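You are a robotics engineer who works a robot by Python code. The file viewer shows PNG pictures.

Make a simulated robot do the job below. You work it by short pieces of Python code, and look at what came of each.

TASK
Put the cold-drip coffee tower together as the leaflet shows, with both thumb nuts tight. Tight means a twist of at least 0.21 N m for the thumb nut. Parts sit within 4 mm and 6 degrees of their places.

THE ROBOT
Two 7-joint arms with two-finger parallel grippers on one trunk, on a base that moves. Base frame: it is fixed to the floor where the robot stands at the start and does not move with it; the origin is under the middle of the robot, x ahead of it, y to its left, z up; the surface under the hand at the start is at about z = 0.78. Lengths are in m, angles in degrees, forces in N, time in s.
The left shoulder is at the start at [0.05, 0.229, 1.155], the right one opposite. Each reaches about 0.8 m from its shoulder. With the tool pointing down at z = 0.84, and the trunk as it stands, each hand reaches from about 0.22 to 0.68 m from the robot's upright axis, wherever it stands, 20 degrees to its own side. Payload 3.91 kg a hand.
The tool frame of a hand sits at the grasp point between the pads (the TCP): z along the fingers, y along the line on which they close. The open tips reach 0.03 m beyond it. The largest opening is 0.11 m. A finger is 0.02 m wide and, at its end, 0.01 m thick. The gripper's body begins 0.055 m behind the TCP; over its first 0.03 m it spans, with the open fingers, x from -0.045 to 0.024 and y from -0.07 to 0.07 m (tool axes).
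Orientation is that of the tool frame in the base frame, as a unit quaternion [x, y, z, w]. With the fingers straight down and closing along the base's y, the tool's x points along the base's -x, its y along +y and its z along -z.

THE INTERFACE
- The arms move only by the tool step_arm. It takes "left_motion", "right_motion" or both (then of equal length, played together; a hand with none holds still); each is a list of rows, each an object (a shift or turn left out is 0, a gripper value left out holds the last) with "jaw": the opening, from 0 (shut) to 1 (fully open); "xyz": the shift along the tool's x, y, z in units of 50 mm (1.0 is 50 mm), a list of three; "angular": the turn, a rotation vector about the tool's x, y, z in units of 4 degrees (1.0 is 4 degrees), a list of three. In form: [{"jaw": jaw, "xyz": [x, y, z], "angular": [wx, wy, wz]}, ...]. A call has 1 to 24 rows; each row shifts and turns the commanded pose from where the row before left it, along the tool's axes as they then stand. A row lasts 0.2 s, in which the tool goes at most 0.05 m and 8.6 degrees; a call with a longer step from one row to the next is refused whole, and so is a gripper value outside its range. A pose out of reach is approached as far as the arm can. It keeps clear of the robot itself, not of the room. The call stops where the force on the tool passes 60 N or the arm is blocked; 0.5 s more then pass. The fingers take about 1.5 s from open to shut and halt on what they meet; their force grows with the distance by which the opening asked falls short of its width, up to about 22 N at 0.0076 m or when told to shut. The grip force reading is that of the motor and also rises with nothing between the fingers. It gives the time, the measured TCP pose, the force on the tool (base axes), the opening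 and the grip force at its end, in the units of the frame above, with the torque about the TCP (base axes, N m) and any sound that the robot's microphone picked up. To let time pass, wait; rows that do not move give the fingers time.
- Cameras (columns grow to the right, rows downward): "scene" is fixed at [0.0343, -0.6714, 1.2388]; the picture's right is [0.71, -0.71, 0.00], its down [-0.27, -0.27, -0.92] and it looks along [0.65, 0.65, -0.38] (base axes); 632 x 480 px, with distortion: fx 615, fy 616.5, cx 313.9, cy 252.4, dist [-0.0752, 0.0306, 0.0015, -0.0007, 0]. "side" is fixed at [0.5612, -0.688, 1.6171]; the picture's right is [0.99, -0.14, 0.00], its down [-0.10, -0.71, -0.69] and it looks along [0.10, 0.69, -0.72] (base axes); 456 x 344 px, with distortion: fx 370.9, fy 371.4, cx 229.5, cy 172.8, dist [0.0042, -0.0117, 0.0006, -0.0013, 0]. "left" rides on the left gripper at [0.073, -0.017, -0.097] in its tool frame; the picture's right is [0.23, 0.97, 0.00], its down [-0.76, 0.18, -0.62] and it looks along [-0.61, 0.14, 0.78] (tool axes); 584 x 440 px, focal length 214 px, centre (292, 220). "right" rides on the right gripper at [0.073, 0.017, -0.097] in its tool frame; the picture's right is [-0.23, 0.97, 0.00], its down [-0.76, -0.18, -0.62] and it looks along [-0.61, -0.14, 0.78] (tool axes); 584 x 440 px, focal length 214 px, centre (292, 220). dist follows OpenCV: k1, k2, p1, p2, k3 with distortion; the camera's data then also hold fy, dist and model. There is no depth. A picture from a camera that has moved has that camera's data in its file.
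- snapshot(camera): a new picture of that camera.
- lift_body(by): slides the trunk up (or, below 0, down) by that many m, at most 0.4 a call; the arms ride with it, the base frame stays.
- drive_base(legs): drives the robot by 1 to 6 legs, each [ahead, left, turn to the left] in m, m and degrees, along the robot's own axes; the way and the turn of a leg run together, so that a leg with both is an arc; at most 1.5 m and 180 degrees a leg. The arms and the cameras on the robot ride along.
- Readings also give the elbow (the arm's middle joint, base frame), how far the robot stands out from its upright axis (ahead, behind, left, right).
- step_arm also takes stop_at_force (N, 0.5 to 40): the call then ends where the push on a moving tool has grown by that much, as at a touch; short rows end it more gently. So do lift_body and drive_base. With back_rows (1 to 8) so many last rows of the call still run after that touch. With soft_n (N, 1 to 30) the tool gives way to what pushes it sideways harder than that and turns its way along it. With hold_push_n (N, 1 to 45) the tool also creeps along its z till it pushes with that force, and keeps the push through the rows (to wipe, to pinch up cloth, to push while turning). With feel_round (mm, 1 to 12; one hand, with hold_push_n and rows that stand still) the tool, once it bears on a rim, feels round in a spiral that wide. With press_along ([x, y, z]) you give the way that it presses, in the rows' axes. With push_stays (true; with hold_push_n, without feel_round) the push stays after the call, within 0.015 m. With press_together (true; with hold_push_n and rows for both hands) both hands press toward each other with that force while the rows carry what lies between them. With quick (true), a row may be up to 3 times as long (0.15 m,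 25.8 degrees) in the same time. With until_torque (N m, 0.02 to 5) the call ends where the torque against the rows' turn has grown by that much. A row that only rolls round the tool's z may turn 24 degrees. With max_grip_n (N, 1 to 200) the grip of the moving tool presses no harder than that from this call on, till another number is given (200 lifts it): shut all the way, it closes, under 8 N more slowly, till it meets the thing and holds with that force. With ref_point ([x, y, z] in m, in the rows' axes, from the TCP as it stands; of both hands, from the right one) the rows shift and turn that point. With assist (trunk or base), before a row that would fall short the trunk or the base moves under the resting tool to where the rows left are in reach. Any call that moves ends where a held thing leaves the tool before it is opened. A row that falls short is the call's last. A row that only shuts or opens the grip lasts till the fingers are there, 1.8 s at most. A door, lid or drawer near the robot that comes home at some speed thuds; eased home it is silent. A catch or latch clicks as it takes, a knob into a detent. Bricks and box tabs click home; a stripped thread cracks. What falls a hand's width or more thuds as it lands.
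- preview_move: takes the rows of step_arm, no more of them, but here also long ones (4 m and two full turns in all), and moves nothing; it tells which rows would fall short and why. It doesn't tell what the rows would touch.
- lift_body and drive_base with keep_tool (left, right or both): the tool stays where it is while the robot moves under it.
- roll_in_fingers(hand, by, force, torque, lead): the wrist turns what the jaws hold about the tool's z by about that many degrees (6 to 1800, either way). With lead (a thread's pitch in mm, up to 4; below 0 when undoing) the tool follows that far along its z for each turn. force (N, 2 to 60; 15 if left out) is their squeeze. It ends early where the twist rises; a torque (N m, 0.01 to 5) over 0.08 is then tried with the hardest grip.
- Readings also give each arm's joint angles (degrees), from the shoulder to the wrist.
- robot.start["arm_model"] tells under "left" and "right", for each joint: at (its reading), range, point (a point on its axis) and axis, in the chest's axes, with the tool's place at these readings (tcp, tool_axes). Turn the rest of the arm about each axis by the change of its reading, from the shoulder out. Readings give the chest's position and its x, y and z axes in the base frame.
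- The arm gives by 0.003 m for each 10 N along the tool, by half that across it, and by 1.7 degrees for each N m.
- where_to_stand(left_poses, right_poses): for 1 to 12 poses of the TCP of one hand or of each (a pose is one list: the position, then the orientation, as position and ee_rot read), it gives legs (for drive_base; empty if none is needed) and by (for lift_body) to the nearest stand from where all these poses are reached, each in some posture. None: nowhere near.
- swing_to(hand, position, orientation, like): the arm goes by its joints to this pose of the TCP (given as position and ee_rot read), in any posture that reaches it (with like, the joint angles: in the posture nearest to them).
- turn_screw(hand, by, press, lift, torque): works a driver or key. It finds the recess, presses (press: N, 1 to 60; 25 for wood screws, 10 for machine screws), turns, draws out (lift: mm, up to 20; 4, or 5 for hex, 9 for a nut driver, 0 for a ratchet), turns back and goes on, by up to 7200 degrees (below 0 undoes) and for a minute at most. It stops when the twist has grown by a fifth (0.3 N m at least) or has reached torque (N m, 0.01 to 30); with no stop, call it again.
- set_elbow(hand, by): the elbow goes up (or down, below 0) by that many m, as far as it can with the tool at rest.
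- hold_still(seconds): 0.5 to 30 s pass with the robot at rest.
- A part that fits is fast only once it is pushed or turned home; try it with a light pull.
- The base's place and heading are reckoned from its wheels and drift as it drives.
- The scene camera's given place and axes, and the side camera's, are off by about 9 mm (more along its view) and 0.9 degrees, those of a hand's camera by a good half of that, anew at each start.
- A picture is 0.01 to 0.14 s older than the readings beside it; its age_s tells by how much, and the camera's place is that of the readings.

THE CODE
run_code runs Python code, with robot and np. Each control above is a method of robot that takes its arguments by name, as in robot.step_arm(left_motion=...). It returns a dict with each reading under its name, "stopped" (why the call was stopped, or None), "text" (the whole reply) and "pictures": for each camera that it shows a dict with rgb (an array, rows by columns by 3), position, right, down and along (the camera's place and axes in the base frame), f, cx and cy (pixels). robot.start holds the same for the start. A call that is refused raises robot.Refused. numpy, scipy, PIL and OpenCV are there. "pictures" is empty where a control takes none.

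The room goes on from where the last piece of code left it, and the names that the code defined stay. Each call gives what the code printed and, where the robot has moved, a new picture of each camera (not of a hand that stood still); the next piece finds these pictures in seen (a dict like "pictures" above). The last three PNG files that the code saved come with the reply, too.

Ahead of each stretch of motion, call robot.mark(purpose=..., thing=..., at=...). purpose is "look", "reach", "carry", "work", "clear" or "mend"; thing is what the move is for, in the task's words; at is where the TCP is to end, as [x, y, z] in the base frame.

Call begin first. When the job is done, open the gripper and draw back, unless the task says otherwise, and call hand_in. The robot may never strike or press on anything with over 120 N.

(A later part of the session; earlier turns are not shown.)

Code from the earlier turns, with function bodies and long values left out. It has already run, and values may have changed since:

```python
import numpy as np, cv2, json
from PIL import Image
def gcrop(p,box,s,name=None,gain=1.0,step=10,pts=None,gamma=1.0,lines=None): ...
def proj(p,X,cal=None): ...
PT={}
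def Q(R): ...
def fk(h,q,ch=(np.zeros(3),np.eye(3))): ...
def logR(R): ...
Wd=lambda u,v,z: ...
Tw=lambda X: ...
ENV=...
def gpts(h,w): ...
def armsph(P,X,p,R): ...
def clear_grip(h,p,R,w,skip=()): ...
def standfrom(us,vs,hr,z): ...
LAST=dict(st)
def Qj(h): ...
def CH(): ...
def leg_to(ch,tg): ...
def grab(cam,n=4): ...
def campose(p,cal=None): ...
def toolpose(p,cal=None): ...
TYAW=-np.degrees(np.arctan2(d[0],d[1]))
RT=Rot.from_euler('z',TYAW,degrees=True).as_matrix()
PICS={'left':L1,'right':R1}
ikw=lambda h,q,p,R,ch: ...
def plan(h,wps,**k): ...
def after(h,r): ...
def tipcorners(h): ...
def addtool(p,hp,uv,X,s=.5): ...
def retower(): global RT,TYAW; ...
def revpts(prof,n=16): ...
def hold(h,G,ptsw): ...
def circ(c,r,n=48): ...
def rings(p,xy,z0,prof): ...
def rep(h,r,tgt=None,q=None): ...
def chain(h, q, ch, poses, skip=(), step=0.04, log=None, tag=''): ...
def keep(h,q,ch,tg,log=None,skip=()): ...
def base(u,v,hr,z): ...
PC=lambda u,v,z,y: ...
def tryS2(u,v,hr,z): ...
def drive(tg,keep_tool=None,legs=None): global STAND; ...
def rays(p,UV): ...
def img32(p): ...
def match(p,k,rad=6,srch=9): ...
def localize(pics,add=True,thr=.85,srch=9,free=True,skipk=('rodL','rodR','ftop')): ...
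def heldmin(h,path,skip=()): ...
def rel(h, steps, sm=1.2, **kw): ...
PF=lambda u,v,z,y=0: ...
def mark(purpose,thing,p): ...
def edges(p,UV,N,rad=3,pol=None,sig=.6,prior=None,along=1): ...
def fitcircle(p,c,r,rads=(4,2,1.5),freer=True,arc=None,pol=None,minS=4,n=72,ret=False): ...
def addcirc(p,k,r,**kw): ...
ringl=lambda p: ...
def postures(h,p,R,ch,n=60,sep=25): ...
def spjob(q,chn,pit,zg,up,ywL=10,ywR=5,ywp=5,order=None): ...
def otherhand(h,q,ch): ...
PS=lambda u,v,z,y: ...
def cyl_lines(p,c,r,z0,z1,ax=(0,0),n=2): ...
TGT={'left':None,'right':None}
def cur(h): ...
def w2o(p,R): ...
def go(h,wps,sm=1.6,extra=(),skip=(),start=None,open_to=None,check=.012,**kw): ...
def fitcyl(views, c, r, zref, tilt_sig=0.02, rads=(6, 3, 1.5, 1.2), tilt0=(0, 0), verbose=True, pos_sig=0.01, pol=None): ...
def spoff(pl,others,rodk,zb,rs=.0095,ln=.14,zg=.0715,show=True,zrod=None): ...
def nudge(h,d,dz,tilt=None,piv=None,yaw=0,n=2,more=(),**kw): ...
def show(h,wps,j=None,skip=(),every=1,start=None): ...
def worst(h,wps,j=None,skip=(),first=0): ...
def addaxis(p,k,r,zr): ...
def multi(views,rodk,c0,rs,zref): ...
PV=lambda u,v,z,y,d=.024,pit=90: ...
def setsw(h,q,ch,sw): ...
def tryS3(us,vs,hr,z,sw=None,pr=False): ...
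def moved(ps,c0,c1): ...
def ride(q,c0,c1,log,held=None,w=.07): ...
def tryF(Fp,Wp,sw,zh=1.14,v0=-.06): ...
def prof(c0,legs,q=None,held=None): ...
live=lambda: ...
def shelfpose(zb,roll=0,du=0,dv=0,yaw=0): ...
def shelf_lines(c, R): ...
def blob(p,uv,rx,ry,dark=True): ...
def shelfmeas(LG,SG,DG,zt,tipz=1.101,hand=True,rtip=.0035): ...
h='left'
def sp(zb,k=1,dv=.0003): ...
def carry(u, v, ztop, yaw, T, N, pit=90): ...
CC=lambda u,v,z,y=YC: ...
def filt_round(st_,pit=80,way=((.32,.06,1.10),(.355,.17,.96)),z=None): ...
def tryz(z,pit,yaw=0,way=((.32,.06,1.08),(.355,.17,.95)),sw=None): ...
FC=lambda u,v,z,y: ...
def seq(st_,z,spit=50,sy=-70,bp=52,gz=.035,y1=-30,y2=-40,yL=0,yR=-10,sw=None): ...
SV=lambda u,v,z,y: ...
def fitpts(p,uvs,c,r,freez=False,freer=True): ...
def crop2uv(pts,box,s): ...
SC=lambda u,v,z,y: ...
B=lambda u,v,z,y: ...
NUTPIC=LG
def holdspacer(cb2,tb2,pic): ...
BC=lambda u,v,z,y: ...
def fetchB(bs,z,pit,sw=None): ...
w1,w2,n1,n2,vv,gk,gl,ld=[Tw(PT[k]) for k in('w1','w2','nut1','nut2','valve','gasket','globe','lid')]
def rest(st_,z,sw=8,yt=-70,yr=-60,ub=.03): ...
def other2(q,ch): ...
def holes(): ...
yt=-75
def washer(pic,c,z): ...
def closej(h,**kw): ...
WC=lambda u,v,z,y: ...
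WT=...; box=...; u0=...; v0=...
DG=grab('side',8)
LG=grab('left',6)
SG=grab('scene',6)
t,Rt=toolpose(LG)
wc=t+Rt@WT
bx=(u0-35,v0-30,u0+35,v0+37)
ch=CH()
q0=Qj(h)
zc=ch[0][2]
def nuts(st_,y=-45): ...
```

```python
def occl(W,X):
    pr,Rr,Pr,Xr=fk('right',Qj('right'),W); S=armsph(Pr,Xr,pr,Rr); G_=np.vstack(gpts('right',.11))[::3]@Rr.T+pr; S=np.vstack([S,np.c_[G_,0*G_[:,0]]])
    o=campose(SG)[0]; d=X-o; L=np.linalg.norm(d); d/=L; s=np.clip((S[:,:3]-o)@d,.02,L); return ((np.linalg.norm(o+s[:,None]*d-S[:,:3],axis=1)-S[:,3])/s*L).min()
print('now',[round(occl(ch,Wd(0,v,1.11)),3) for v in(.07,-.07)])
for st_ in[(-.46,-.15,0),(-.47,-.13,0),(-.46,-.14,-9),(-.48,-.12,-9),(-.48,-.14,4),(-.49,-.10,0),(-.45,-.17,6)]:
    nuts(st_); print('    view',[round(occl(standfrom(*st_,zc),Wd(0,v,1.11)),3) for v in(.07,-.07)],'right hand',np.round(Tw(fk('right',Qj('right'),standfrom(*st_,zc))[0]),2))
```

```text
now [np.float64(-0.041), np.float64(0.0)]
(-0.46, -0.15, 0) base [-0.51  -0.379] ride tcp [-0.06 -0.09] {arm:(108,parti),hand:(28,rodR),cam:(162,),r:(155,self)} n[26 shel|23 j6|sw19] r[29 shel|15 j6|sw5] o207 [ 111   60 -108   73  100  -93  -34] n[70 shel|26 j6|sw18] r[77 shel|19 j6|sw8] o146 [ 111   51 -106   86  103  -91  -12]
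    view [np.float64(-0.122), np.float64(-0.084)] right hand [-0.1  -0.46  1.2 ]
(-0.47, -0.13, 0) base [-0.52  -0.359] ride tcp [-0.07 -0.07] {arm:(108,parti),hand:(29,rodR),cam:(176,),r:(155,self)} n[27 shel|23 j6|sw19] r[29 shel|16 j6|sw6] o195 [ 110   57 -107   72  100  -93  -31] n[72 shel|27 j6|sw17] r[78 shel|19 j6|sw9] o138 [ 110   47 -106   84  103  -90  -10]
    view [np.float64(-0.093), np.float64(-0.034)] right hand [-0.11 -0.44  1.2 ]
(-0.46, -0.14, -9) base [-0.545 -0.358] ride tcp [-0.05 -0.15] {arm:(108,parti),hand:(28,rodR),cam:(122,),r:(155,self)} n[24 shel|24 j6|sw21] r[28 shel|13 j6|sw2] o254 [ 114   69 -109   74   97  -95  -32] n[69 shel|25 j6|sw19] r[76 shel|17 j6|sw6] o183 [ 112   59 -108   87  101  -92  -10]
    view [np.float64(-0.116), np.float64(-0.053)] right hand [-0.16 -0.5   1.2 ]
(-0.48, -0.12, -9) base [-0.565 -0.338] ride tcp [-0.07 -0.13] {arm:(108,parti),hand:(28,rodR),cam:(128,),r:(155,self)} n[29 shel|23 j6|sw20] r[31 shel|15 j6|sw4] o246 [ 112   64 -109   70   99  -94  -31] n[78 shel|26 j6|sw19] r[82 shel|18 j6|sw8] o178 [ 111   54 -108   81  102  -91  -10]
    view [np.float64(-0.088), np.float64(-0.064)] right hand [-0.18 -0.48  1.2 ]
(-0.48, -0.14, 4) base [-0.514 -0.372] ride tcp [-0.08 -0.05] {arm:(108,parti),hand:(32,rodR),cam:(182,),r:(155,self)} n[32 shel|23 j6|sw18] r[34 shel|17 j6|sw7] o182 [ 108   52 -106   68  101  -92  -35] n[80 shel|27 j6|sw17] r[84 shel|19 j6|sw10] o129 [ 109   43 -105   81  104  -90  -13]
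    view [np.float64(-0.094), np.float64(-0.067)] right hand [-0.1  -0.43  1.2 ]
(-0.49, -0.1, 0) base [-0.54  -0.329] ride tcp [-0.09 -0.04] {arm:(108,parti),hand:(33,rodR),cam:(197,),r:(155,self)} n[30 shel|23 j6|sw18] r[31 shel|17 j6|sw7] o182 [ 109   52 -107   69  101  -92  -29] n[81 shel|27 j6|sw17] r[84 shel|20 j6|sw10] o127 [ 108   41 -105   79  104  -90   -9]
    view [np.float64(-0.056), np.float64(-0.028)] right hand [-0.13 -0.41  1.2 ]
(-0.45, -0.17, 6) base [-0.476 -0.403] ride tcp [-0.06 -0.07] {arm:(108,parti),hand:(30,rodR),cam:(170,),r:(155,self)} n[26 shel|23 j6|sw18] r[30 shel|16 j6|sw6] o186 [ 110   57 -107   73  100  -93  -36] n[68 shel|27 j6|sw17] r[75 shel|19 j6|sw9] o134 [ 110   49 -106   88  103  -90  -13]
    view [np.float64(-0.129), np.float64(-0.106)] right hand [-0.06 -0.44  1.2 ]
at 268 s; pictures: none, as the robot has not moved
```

```python
for st_ in[(-.50,-.08,-5),(-.50,-.09,-2),(-.51,-.07,-7),(-.495,-.10,-5)]:
    nuts(st_); print('    view',[round(occl(standfrom(*st_,zc),Wd(0,v,1.11)),3) for v in(.07,-.07)])
def unwarp(pic,c,half=.03,res=.0001,z=None):
    n=int(2*half/res); a_=np.linspace(-half,half,n); U,V=np.meshgrid(a_,a_)   # picture: up=+u, left=+v
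    X=c+(-V)[...,None]*RT[:,0]+(-U)[...,None]*RT[:,1]; uv=proj(pic,X.reshape(-1,3)).reshape(n,n,2).astype(np.float32)
    return np.clip(cv2.remap(pic['f32'],uv[...,0],uv[...,1],cv2.INTER_CUBIC),0,255).astype(np.uint8)
Image.fromarray(np.hstack([unwarp(NUTPIC,PT['nut1'],.03,.0001),unwarp(NUTPIC,PT['nut2'],.03,.0001)])).save('a.png')
```

```text
(-0.5, -0.08, -5) base [-0.57  -0.304] ride tcp [-0.09 -0.06] {arm:(108,parti),hand:(30,rodR),cam:(179,),r:(155,self)} n[32 shel|23 j6|sw18] r[33 shel|17 j6|sw7] o204 [ 109   54 -107   68  101  -93  -27] n[87 shel|26 j6|sw17] r[88 shel|19 j6|sw10] o143 [ 108   42 -106   76  104  -90   -8]
    view [np.float64(-0.04), np.float64(-0.012)]
(-0.5, -0.09, -2) base [-0.558 -0.317] ride tcp [-0.1  -0.05] {arm:(107,parti),hand:(32,rodR),cam:(190,),r:(155,self)} n[33 shel|23 j6|sw18] r[34 shel|17 j6|sw8] o192 [ 108   52 -107   67  101  -92  -29] n[87 shel|26 j6|sw17] r[89 shel|19 j6|sw11] o132 [ 108   40 -105   76  104  -90  -10]
    view [np.float64(-0.039), np.float64(-0.007)]
(-0.51, -0.07, -7) base [-0.588 -0.291] ride tcp [-0.1  -0.06] {arm:(107,parti),hand:(29,rodR),cam:(168,),r:(155,self)} n[35 shel|23 j6|sw18] r[35 shel|17 j6|sw7] o215 [ 109   53 -108   66  101  -93  -27] n[93 shel|26 j6|sw17] r[93 shel|19 j6|sw10] o150 [ 108   42 -106   73  104  -90   -9]
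    view [np.float64(-0.014), np.float64(0.006)]
(-0.495, -0.1, -5) base [-0.565 -0.324] ride tcp [-0.09 -0.08] {arm:(108,parti),hand:(28,rodR),cam:(164,),r:(155,self)} n[32 shel|23 j6|sw19] r[33 shel|16 j6|sw7] o214 [ 110   56 -108   68  101  -93  -30] n[85 shel|26 j6|sw17] r[87 shel|19 j6|sw10] o154 [ 109   45 -106   77  103  -90  -10]
    view [np.float64(-0.04), np.float64(-0.031)]
at 268 s; pictures: a.png
```

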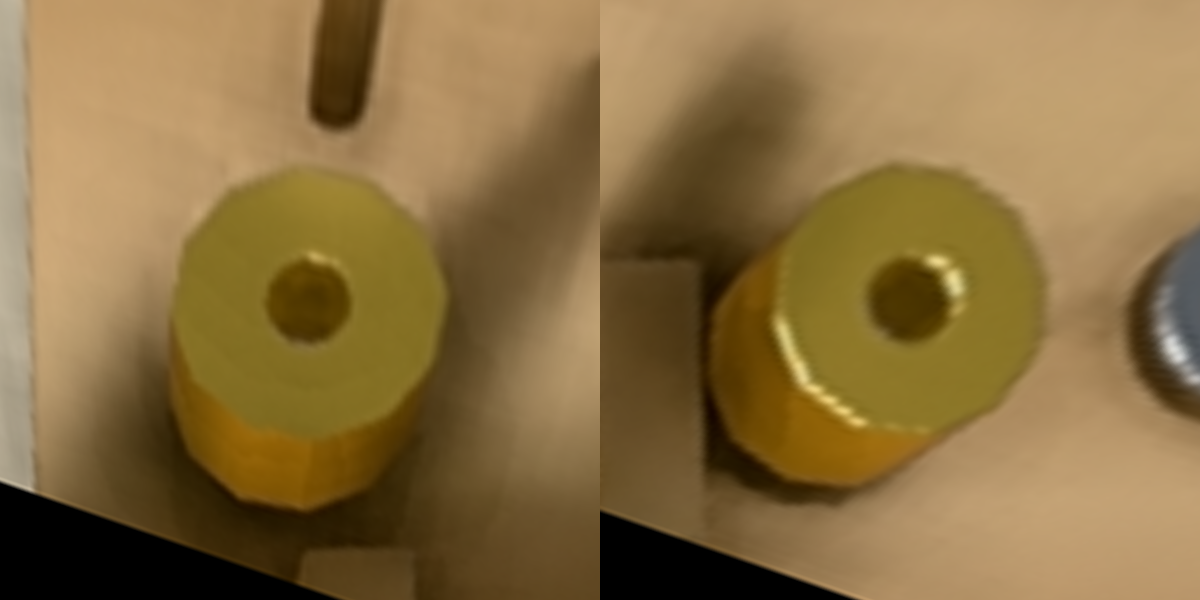

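```python
W4=standfrom(-.50,-.08,-6,zc)
p,R=cur(h); rp=PV(.003,-.085,1.128,-60,.03)
wps=[(p+[0,0,.027],R,None,.02),(*rp,.04,.03)]
w=worst(h,wps,j=.034,first=2)
mark('clear','washer',rp[0])
r=go(h,wps,open_to=.034,sm=1.3)
LG=grab('left',4); RG=grab('right',3); PICS[h]=LG; LW3=LG
mark('reach','thumb nut',PV(n1[0],n1[1],.796,-13,.03)[0])
prof(CH(),[leg_to(CH(),W4)])
r=drive(W4); TGT['left']=None
LG=grab('left',4); RG=grab('right',3); _=localize([LG,RG]); PICS['left']=LG; PICS['right']=RG; SG=grab('scene',6)
print(Tw(CH()[0]),np.degrees(logR(CH()[1]))[2]-TYAW,Tw(cur(h)[0]))
gcrop(SG,(205,90,295,140),11,'b.png',gamma=.7,step=5);
```

```text
5 rows {'arm': (0.101, 'rodR', 1), 'body': (0.073, 'rodR', 1), 'joint': (20.268, 'j6', 5), 'ik': (-0.0, '', 5), 'other': (0.23, '', 5), 'fing': (0.021, 'rodR', 3)} end q [ 116   54 -104   99  106  -95   -6]
stopped: None | t 270.5 | at [ 0.0035 -0.0854  1.1574] miss [ 0.5 -0.4 -0.6] deg [-0.14 -0.16  0.23]
 q [ 115.3   53.8 -102.8   99.4  105.8  -95.2   -5.7] sim [ 116.   54. -104.   99.  106.  -95.   -6.] sw 6 clear 0.118 partition chest z 1.2339
 F [-0.1 -0.7  1. ] T [ 0.   -0.03  0.04] w 0.0398 gf 0.1 {'stops so far': 2}
[[-0.0774, -0.0344, 3.37]] arm [118, 119, 120, 121, 125, 130] hand [29, 26, 26, 29, 38, 50] elbow [-0.294  0.138  1.315] tcp [-0.09  -0.08   1.158]
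legs [[-0.0774, -0.0344, 3.37]]
stopped: stopped in leg 1: the robot was blocked (base on something outside, right, 0.43 m up); the commanded pose is now the measured one base [-0.4951 -0.2784  1.2341] hr -9.3 {'stops so far': 3, 'stopped in leg 1': 'the robot was blocked (base on something outside, right, 0.43 m up); the commanded pose is now the measured one'}
  left [ 0.0024 -0.0849  1.158 ] [ 115.2   53.8 -102.8   99.4  105.7  -95.1   -5.8] clear 0.117 partition w 0.0398
  right [-0.1056 -0.4271  1.2026] [  97.4   26.6  -69.6  101.3  -78.1  111.7 -101.8] clear 0.155 self w 0.1099
rejected [('bBL', [-2.7, 2.3]), ('bFR', [6.7, -5.1])]
used 12 ['nut1', 'tFL', 'tFR', 'bFR', 'valve', 'nut1', 'nut2', 'tFR', 'tBR', 'tBL', 'bBR', 'lid'] rms 0.58 shift at tower mm [-2.6  1.   0. ] deg 0.07 pic err [array([-0.1, -0.1, -0.6]), array([ 0.1,  0.1, -0.1])]
[-0.4974 -0.278   1.2341] -9.211533867407242 [-0.0013 -0.0838  1.1578]
at 274 s; pictures: scene, left, side, b.png
```

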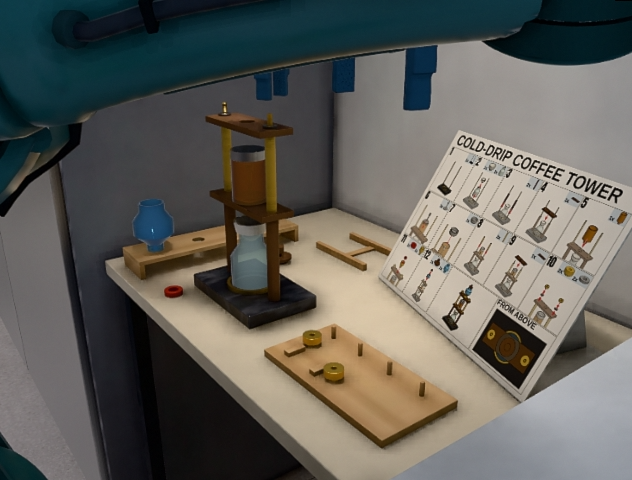

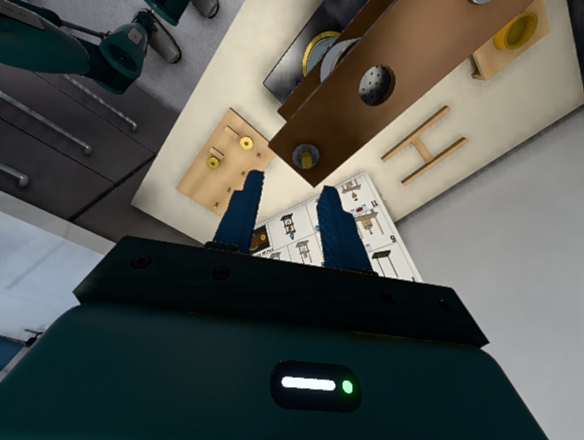

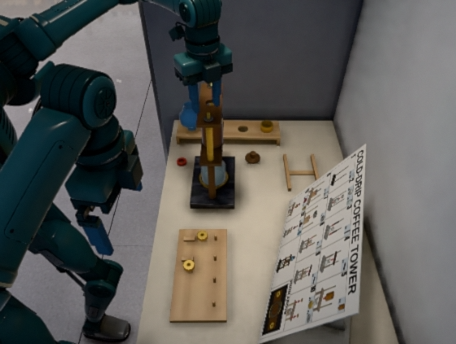

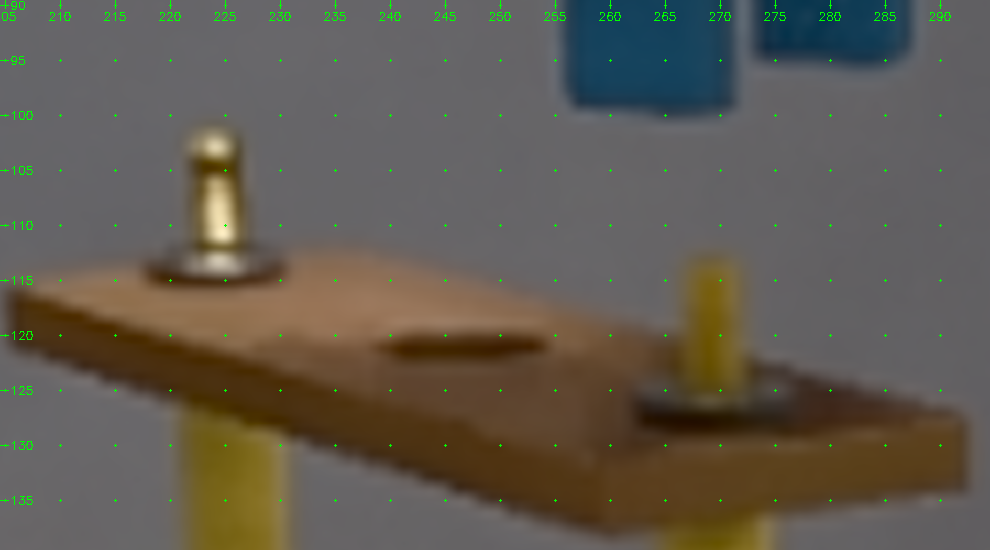

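```python
print(r['text'])
print({k:v for k,v in LAST.items() if 'stand' in k or 'out' in k or 'base' in k})
RG=grab('right',4); LG=grab('left',4); DG=grab('side',4)
gcrop(RG,(0,0,330,260),3,'a.png',gamma=.6,step=20)
gcrop(LG,(0,0,260,260),3.5,'b.png',gamma=.55,step=20)
gcrop(DG,(0,150,200,344),4.5,'c.png',gamma=.6,step=20);
```

```text
time_s: 274.5
left_position: [0.612, -0.0144, 1.1575]
left_ee_rot: [0.563, 0.827, 0.0, 0.001]
left_force: [-0.3, 0.3, 0.2]
left_ft_torque: [0.0, -0.01, -0.01]
left_gripper_width: 0.0398
left_gripper_force: 0.0
left_joint angles: [115.2, 53.8, -102.8, 99.4, 105.7, -95.1, -5.8]
left_elbow: [0.4538, 0.2472, 1.3135]
right_position: [0.4534, -0.3355, 1.2024]
right_ee_rot: [0.158, 0.987, 0.0, 0.0]
right_force: [-0.4, -0.4, -0.8]
right_ft_torque: [0.01, -0.03, -0.01]
right_gripper_width: 0.1099
right_gripper_force: 0.1
right_joint angles: [97.4, 26.6, -69.6, 101.3, -78.1, 111.7, -101.8]
right_elbow: [0.2994, -0.5689, 1.2777]
trunk travel left (down, up): [-0.454, 0.049]
robot x, y, heading: [0.0916, -0.1308, -18.2]
stands out: [0.516, 0.295, 0.535, 0.416]
chest position: [0.0915, -0.1286, 1.2341]
chest axes: [[0.9498, -0.3129, 0.0004], [0.3129, 0.9498, 0.0003], [-0.0005, -0.0002, 1.0]]
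stops so far: 3
stopped in leg 1: the robot was blocked (base on something outside, right, 0.43 m up); the commanded pose is now the measured one
{'stands out': [0.516, 0.295, 0.535, 0.416], "left joints allow a turn about the tool's z of": [160.0, -180.0]}
at 274 s; pictures: a.png, b.png, c.png
```

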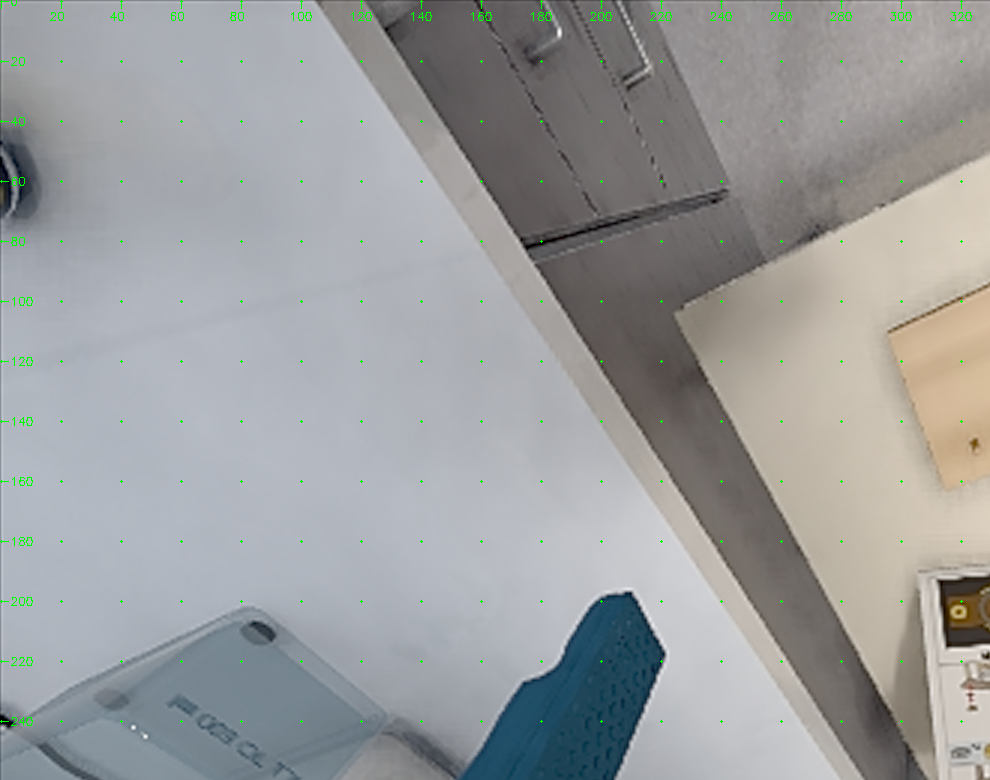

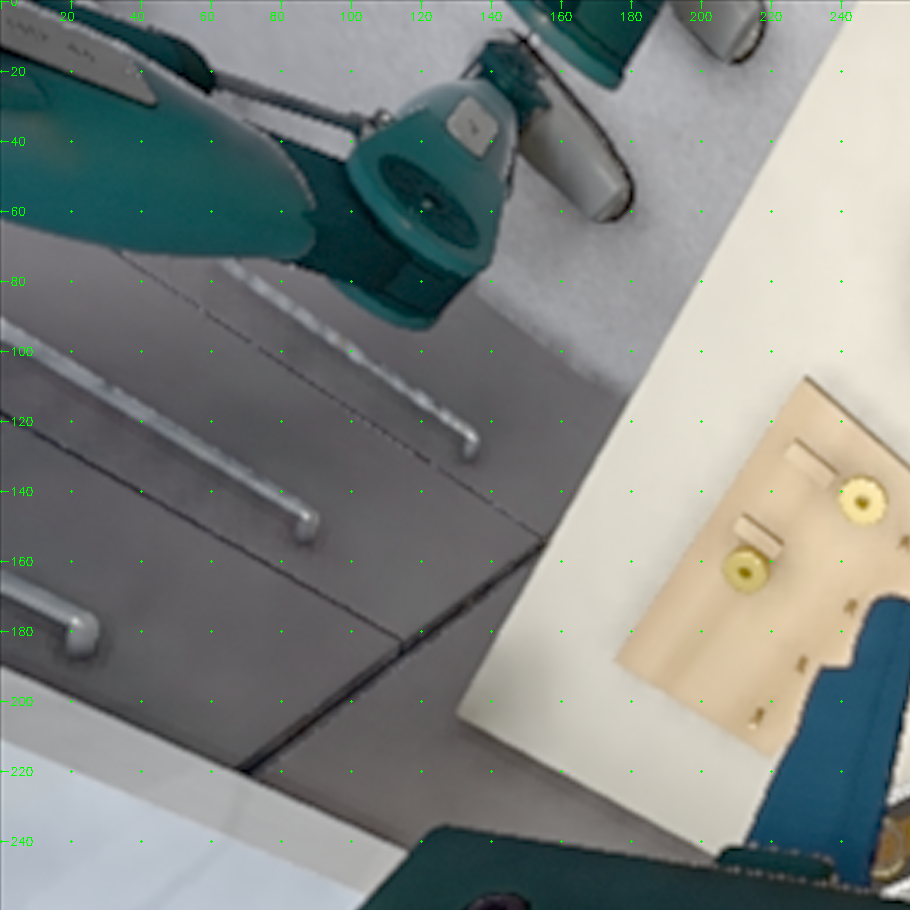

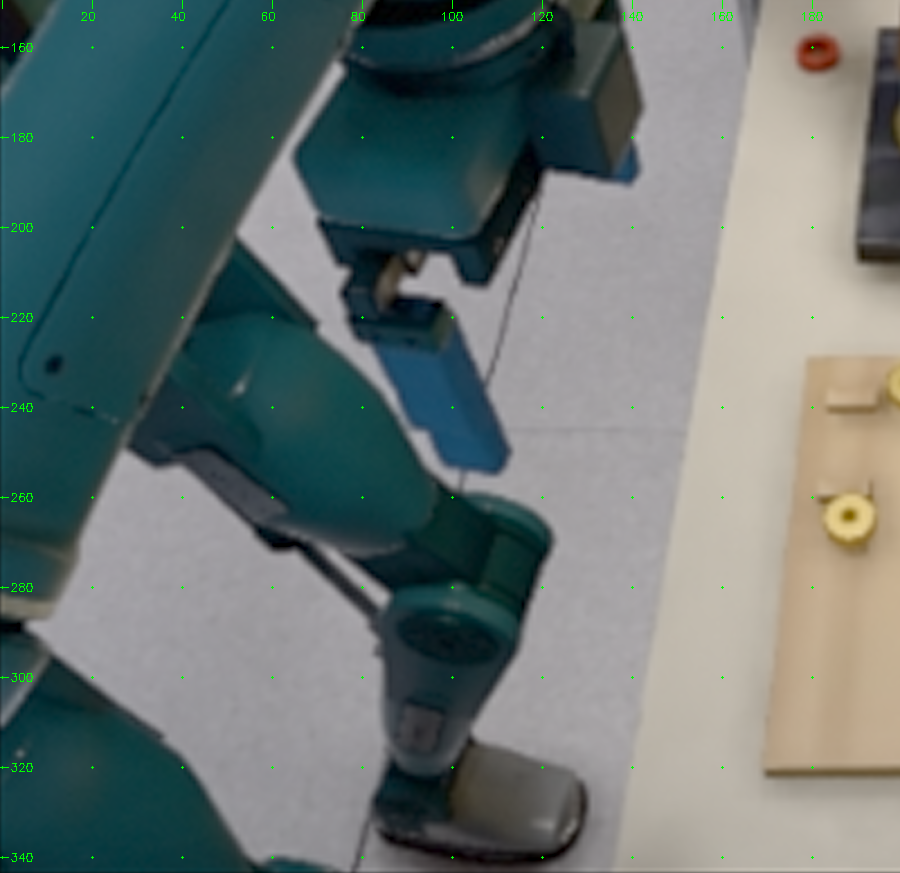

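```python
ENV['counter']=('b',(-1.5,-1.5,0),(.5,-.567,.9125))
ch=CH(); q0=Qj(h); zc=ch[0][2]
hr=np.degrees(logR(ch[1]))[2]-TYAW
W4=base(-.602,-.243,hr,zc); sh=Tw(W4[0]+W4[1]@[.05,.229,0]); print(sh)
nuts((sh[0],sh[1],hr)); print([round(occl(W4,Wd(0,v,1.11)),3) for v in(.07,-.07)])
prof(ch,[leg_to(ch,W4)])
```

```text
[-0.516  -0.025   1.2341]
(np.float64(-0.5159865001359513), np.float64(-0.02495716512314075), np.float64(-9.211533867407242)) base [-0.602 -0.243] ride tcp [-0.1  -0.04] {arm:(86,parti),hand:(32,rodR),cam:(177,),r:(155,self)} n[35 shel|23 j6|sw16] r[35 shel|17 j6|sw7] o198 [ 108   52 -106   67  101  -93  -22] n[91 self|23 j2|sw15] r[98 shel|19 j6|sw10] o130 [ 107   38 -105   70  104  -91   -5]
[np.float64(-0.024), np.float64(-0.042)]
[[-0.1089, 0.0178, 0.0]] arm [110, 104, 98, 93, 91, 90] hand [28, 26, 31, 42, 49, 57] elbow [-0.298  0.182  1.315] tcp [-0.107 -0.048  1.158]
at 274 s; pictures: none, as the robot has not moved
```

```python
mark('mend','thumb nut',fk(h,Qj(h),W4)[0])
r=drive(W4); TGT['left']=None
LG=grab('left',4); RG=grab('right',3); _=localize([LG,RG]); PICS['left']=LG; PICS['right']=RG; SG=grab('scene',6)
print(Tw(CH()[0]),np.degrees(logR(CH()[1]))[2]-TYAW,Tw(cur(h)[0]))
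for k,v in(('L',.0702),('R',-.0702)):
    c=Wd(0,v,1.0845); print(k,proj(LG,c))
gcrop(LG,(330,60,560,230),4,'a.png',gamma=.7,step=0,lines=[proj(LG,circ(Wd(0,v,z),r_)) for v in(.0702,-.0702) for z,r_ in((1.0845,.011),(1.1025,.003))]);
```

```text
legs [[-0.1089, 0.0178, 0.0]]
stopped: None base [-0.6048 -0.2415  1.2324] hr -9.3 {'stops so far': 3}
  left [-0.1092 -0.0483  1.1576] [ 115.2   53.8 -102.8   99.4  105.8  -95.1   -5.8] clear 0.090 partition w 0.0398
  right [-0.2149 -0.3898  1.2026] [  97.4   26.6  -69.6  101.3  -78.1  111.7 -101.8] clear 0.155 self w 0.1099
rejected [('bFL', [0.9, 1.6]), ('lid', [2.5, -1.5]), ('valve', [-1.2, 1.8]), ('bFR', [4.3, -0.9]), ('bBR', [-2.2, 0.9])]
used 14 ['nut1', 'tFL', 'tFR', 'tBL', 'bFR', 'TBL', 'nut1', 'nut2', 'tFL', 'tFR', 'tBR', 'tBL', 'bFL', 'gasket'] rms 0.63 shift at tower mm [ 1.8 -0.7  0. ] deg 0.25 pic err [array([0.2, 0.1, 0.1]), array([-0.2, -0.2,  0.1])]
[-0.602  -0.2449  1.2324] -9.014693701907104 [-0.107  -0.0494  1.1576]
L [485.6624 149.5232]
R [347.727  238.4902]
at 276 s; pictures: scene, right, left, side, a.png
```

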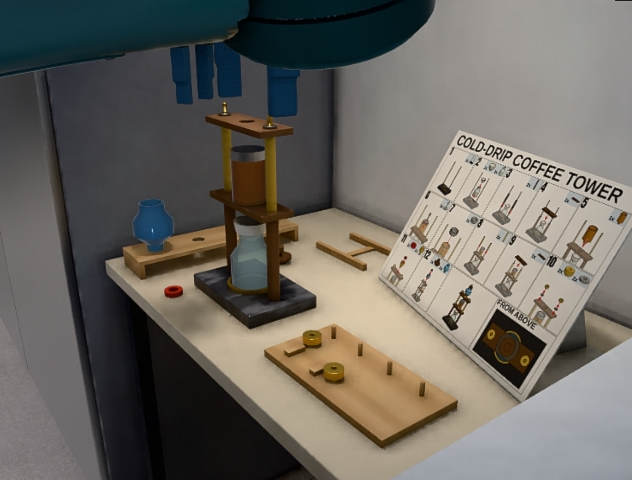

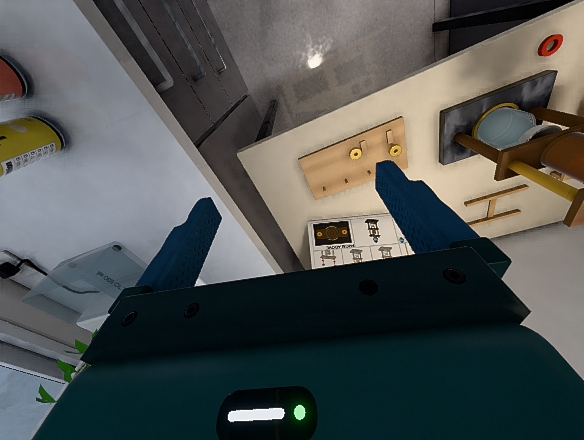

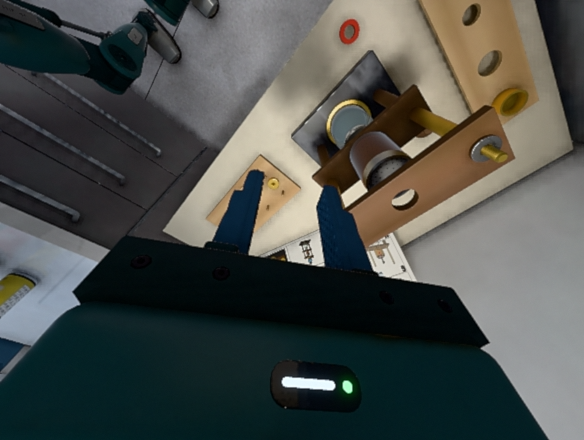

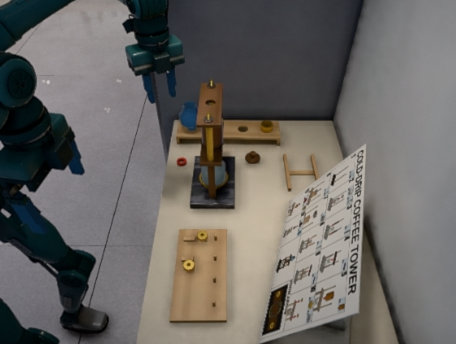

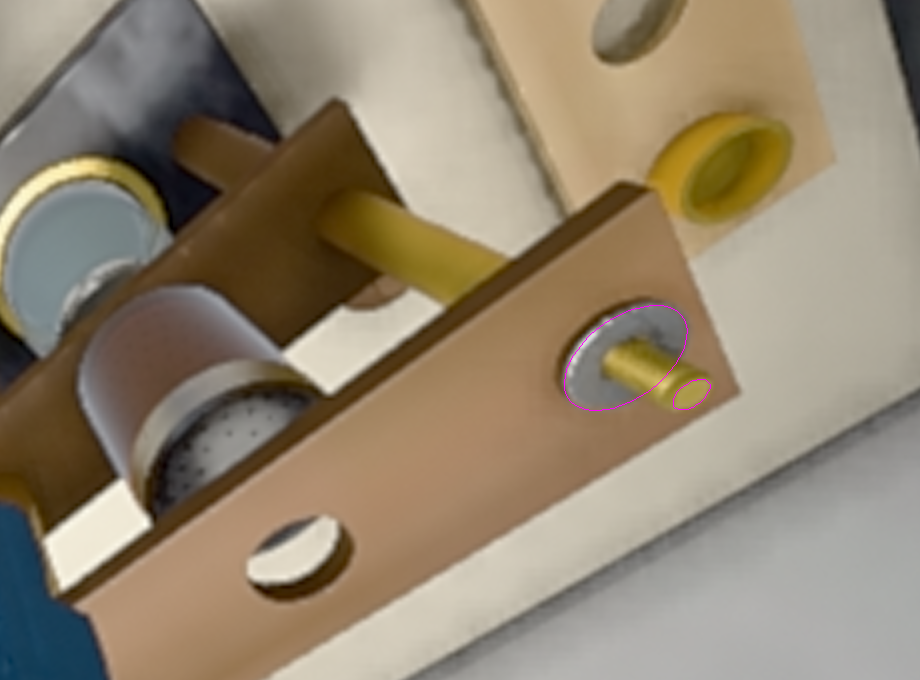

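```python
yn=-13
wps=[(*PV(-.07,-.17,1.09,-40,.03),None,.045),(*PV(n1[0]-.01,n1[1]-.008,.92,yn,.03),.042,.045),(*PV(n1[0],n1[1],.83,yn,.03),.042,.03)]
w=worst(h,wps)
if w['fing']>.012 and w['body']>.015 and w['other']>.035 and w['joint']>9 and w['arm']>.025:
    mark('reach','thumb nut',PV(n1[0],n1[1],.796,yn,.03)[0])
    r=go(h,wps)
    LG=grab('left',8); PICS[h]=LG; SG=grab('scene',6); DG=grab('side',4)
    cn,rn=fitcircle(LG,PT['nut1'],.0133,rads=(4,2,1.5),arc=(-90,90)); cni,rni=fitcircle(LG,cn,.004,rads=(2,1.2))
    u0,v0=proj(LG,cn).astype(int); box=(u0-40,v0-50,u0+40,v0+30)
    gcrop(LG,box,10,'a.png',gamma=.9,step=0,lines=[proj(LG,circ(cn,rn)),proj(LG,circ(cni,rni))])
    Image.fromarray(np.hstack([unwarp(LG,cni,.04,.00012),unwarp(LG,np.r_[cni[:2],.7975],.04,.00012)])).save('b.png')
    gcrop(SG,(275,290,355,360),11,'c.png',gamma=.8,step=10);
```

```text
12 rows {'arm': (0.036, 'shelfB', 12), 'body': (0.046, 'shelfB', 6), 'fing': (0.022, 'nut1', 12), 'joint': (20.788, 'j6', 1), 'ik': (-0.0, '', 12), 'other': (0.135, '', 6)} end q [  81   15 -113   55   98  -64   36]
stopped: None | t 278.8 | at [-0.0182 -0.2045  0.8603] miss [1.  1.9 0.3] deg [ 0.18 -0.1  -0.01]
 q [  81.4   15.  -113.4   55.5   97.7  -64.4   36.5] sim [  81.   15. -113.   55.   98.  -64.   36.] sw 19 clear 0.035 shelfB chest z 1.2314
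 F [-0.2 -0.   0.4] T [ 0.01  0.01 -0.01] w 0.0418 gf 0.2 {'stops so far': 3}
  circle [-0.0188 -0.2048  0.8074] moved mm [0.4 1.6] r 0.0137 inl 72/72
  circle [-0.0188 -0.2046  0.8074] moved mm [-0.   0.2] r 0.0041 inl 62/72
at 279 s; pictures: scene, left, side, a.png, b.png, c.png
```

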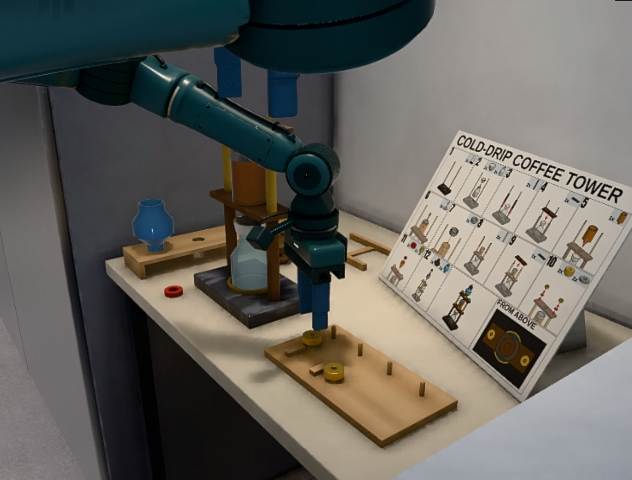

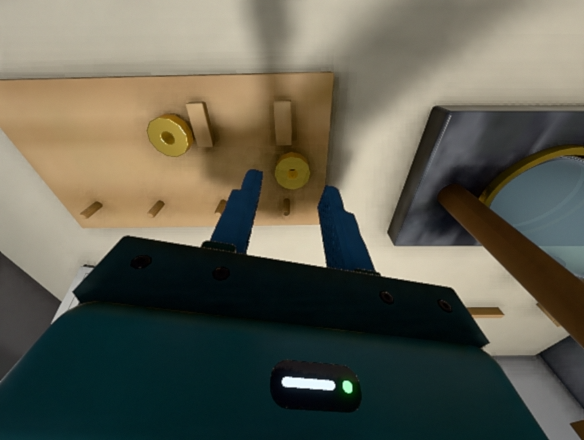

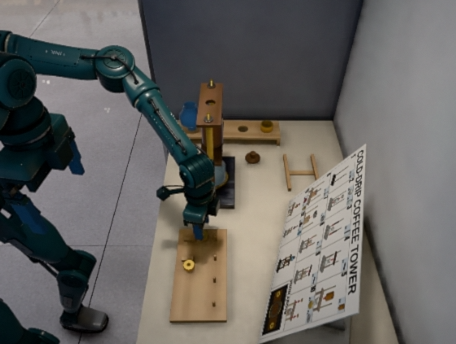

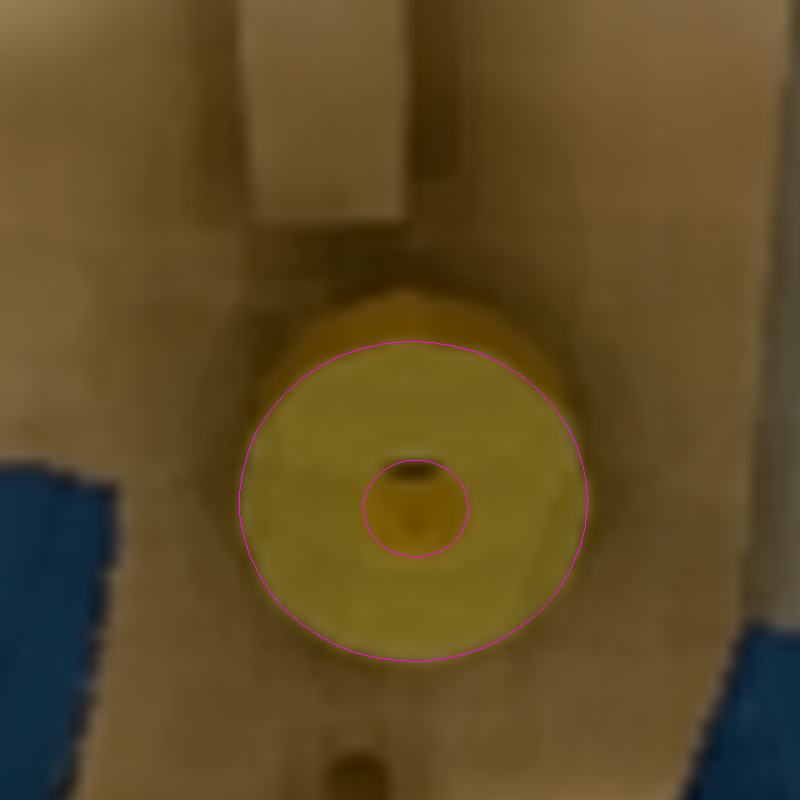

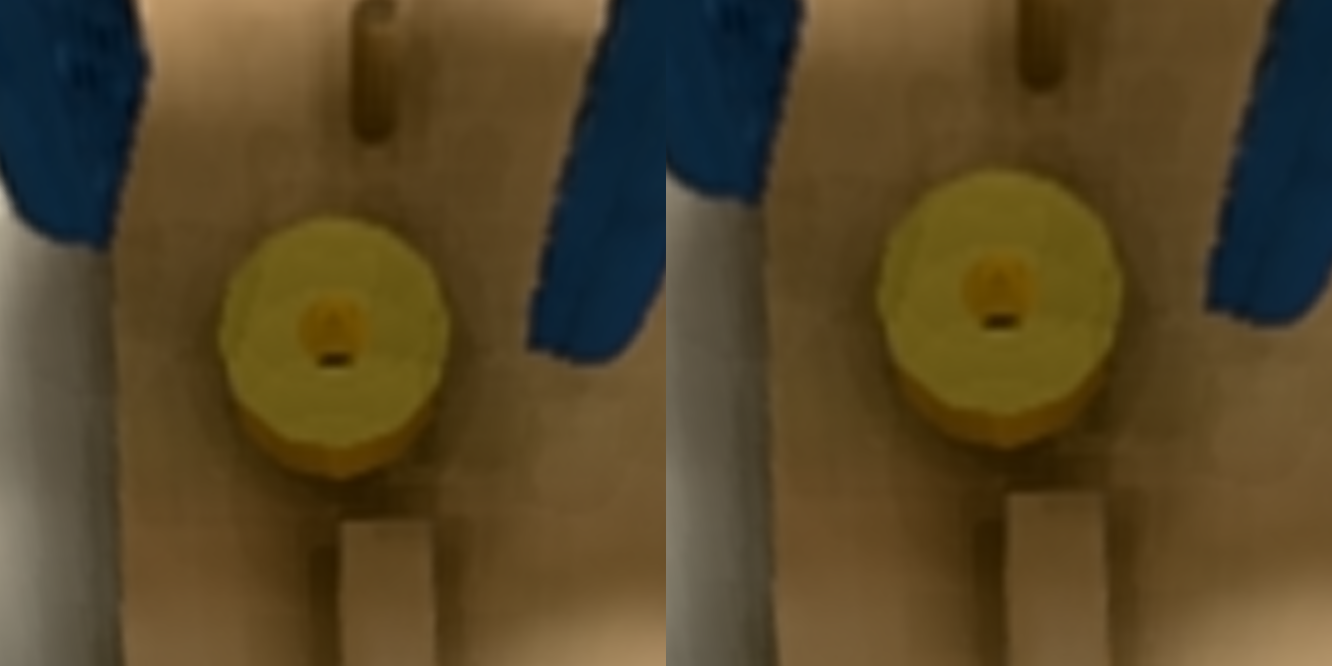

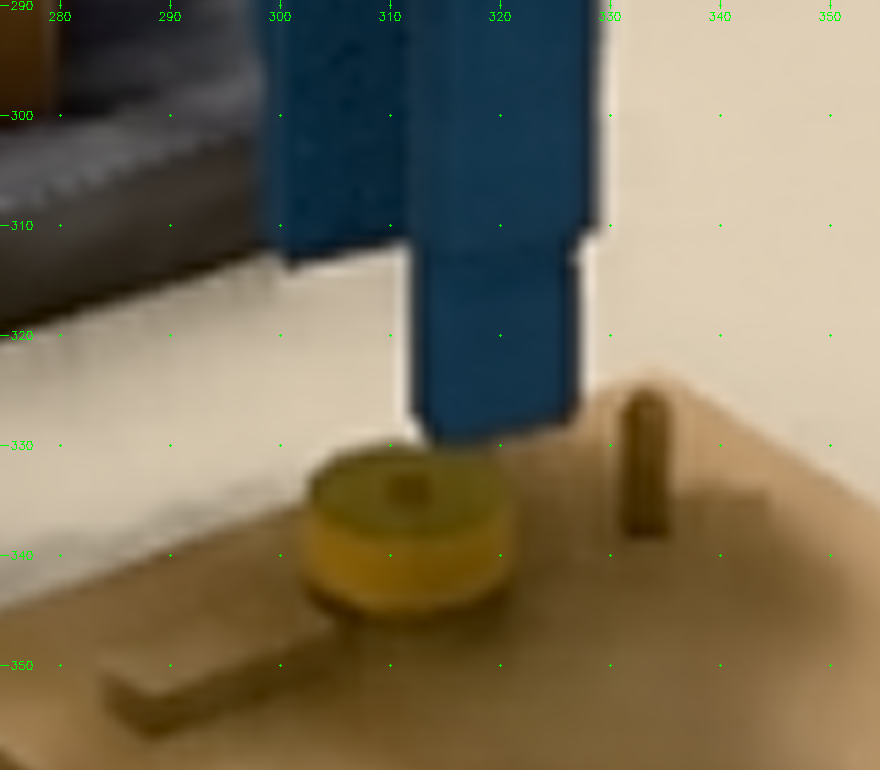

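```python
t,Rt=toolpose(LG); p,R=cur(h); print('pic-cur',np.round((t-p)@RT*1000,2),np.round(np.degrees(logR(Rt@R.T)),2))
g=Tw(cn+(p-t)); yn=-14
wps=[(*PV(g[0],g[1],.812,yn,.03),.038,.012),(*PV(g[0],g[1],.7958,yn,.03),.036,.008)]
w=worst(h,wps,skip=('nut1',))
r=go(h,wps,sm=1.2,skip=('nut1',))
LG=grab('left',8); PICS[h]=LG; t,Rt=toolpose(LG); SG=grab('scene',6)
cn,rn=fitcircle(LG,cn,.0137,rads=(3,2,1.5),arc=(-90,90)); cni,rni=fitcircle(LG,cn,.0041,rads=(2,1.2)); print('tool',np.round((cn-t)@Rt*1000,2),np.round((cni-t)@Rt*1000,2))
u0,v0=proj(LG,cn).astype(int); box=(u0-45,v0-45,u0+45,v0+30)
gcrop(LG,box,10,'a.png',gamma=.8,step=0,lines=[proj(LG,circ(cn,rn)),proj(LG,circ(cni,rni))])
gcrop(SG,(275,290,355,360),11,'c.png',gamma=.8,step=10);
```

```text
pic-cur [1.39 0.76 0.66] [ 0.17 -0.05  0.05]
6 rows {'arm': (0.035, 'shelfB', 2), 'body': (0.057, 'shelfA', 3), 'fing': (0.005, 'tray', 6), 'joint': (33.375, 'j3', 6), 'ik': (-0.0, '', 6), 'other': (0.191, '', 1)} end q [  77   13 -114   50   97  -62   33]
stopped: None | t 280.3 | at [-0.0206 -0.2056  0.8251] miss [-0.4 -0.  -0.7] deg [0.25 0.07 0.21]
 q [  76.9   12.8 -112.9   50.2   96.5  -62.3   33.6] sim [  77.   13. -114.   50.   97.  -62.   33.] sw 19 clear 0.038 shelfB chest z 1.2314
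 F [0.4 0.2 0.1] T [-0.02 -0.02  0.01] w 0.036 gf 0.1 {'stops so far': 3}
  circle [-0.021  -0.2051  0.8074] moved mm [-2.3 -0.3] r 0.0137 inl 72/72
  circle [-0.0209 -0.205   0.8074] moved mm [0.1 0. ] r 0.0040 inl 58/72
tool [ 0.46  0.5  17.26] [ 0.38  0.56 17.26]
at 280 s; pictures: scene, left, side, a.png, c.png
```

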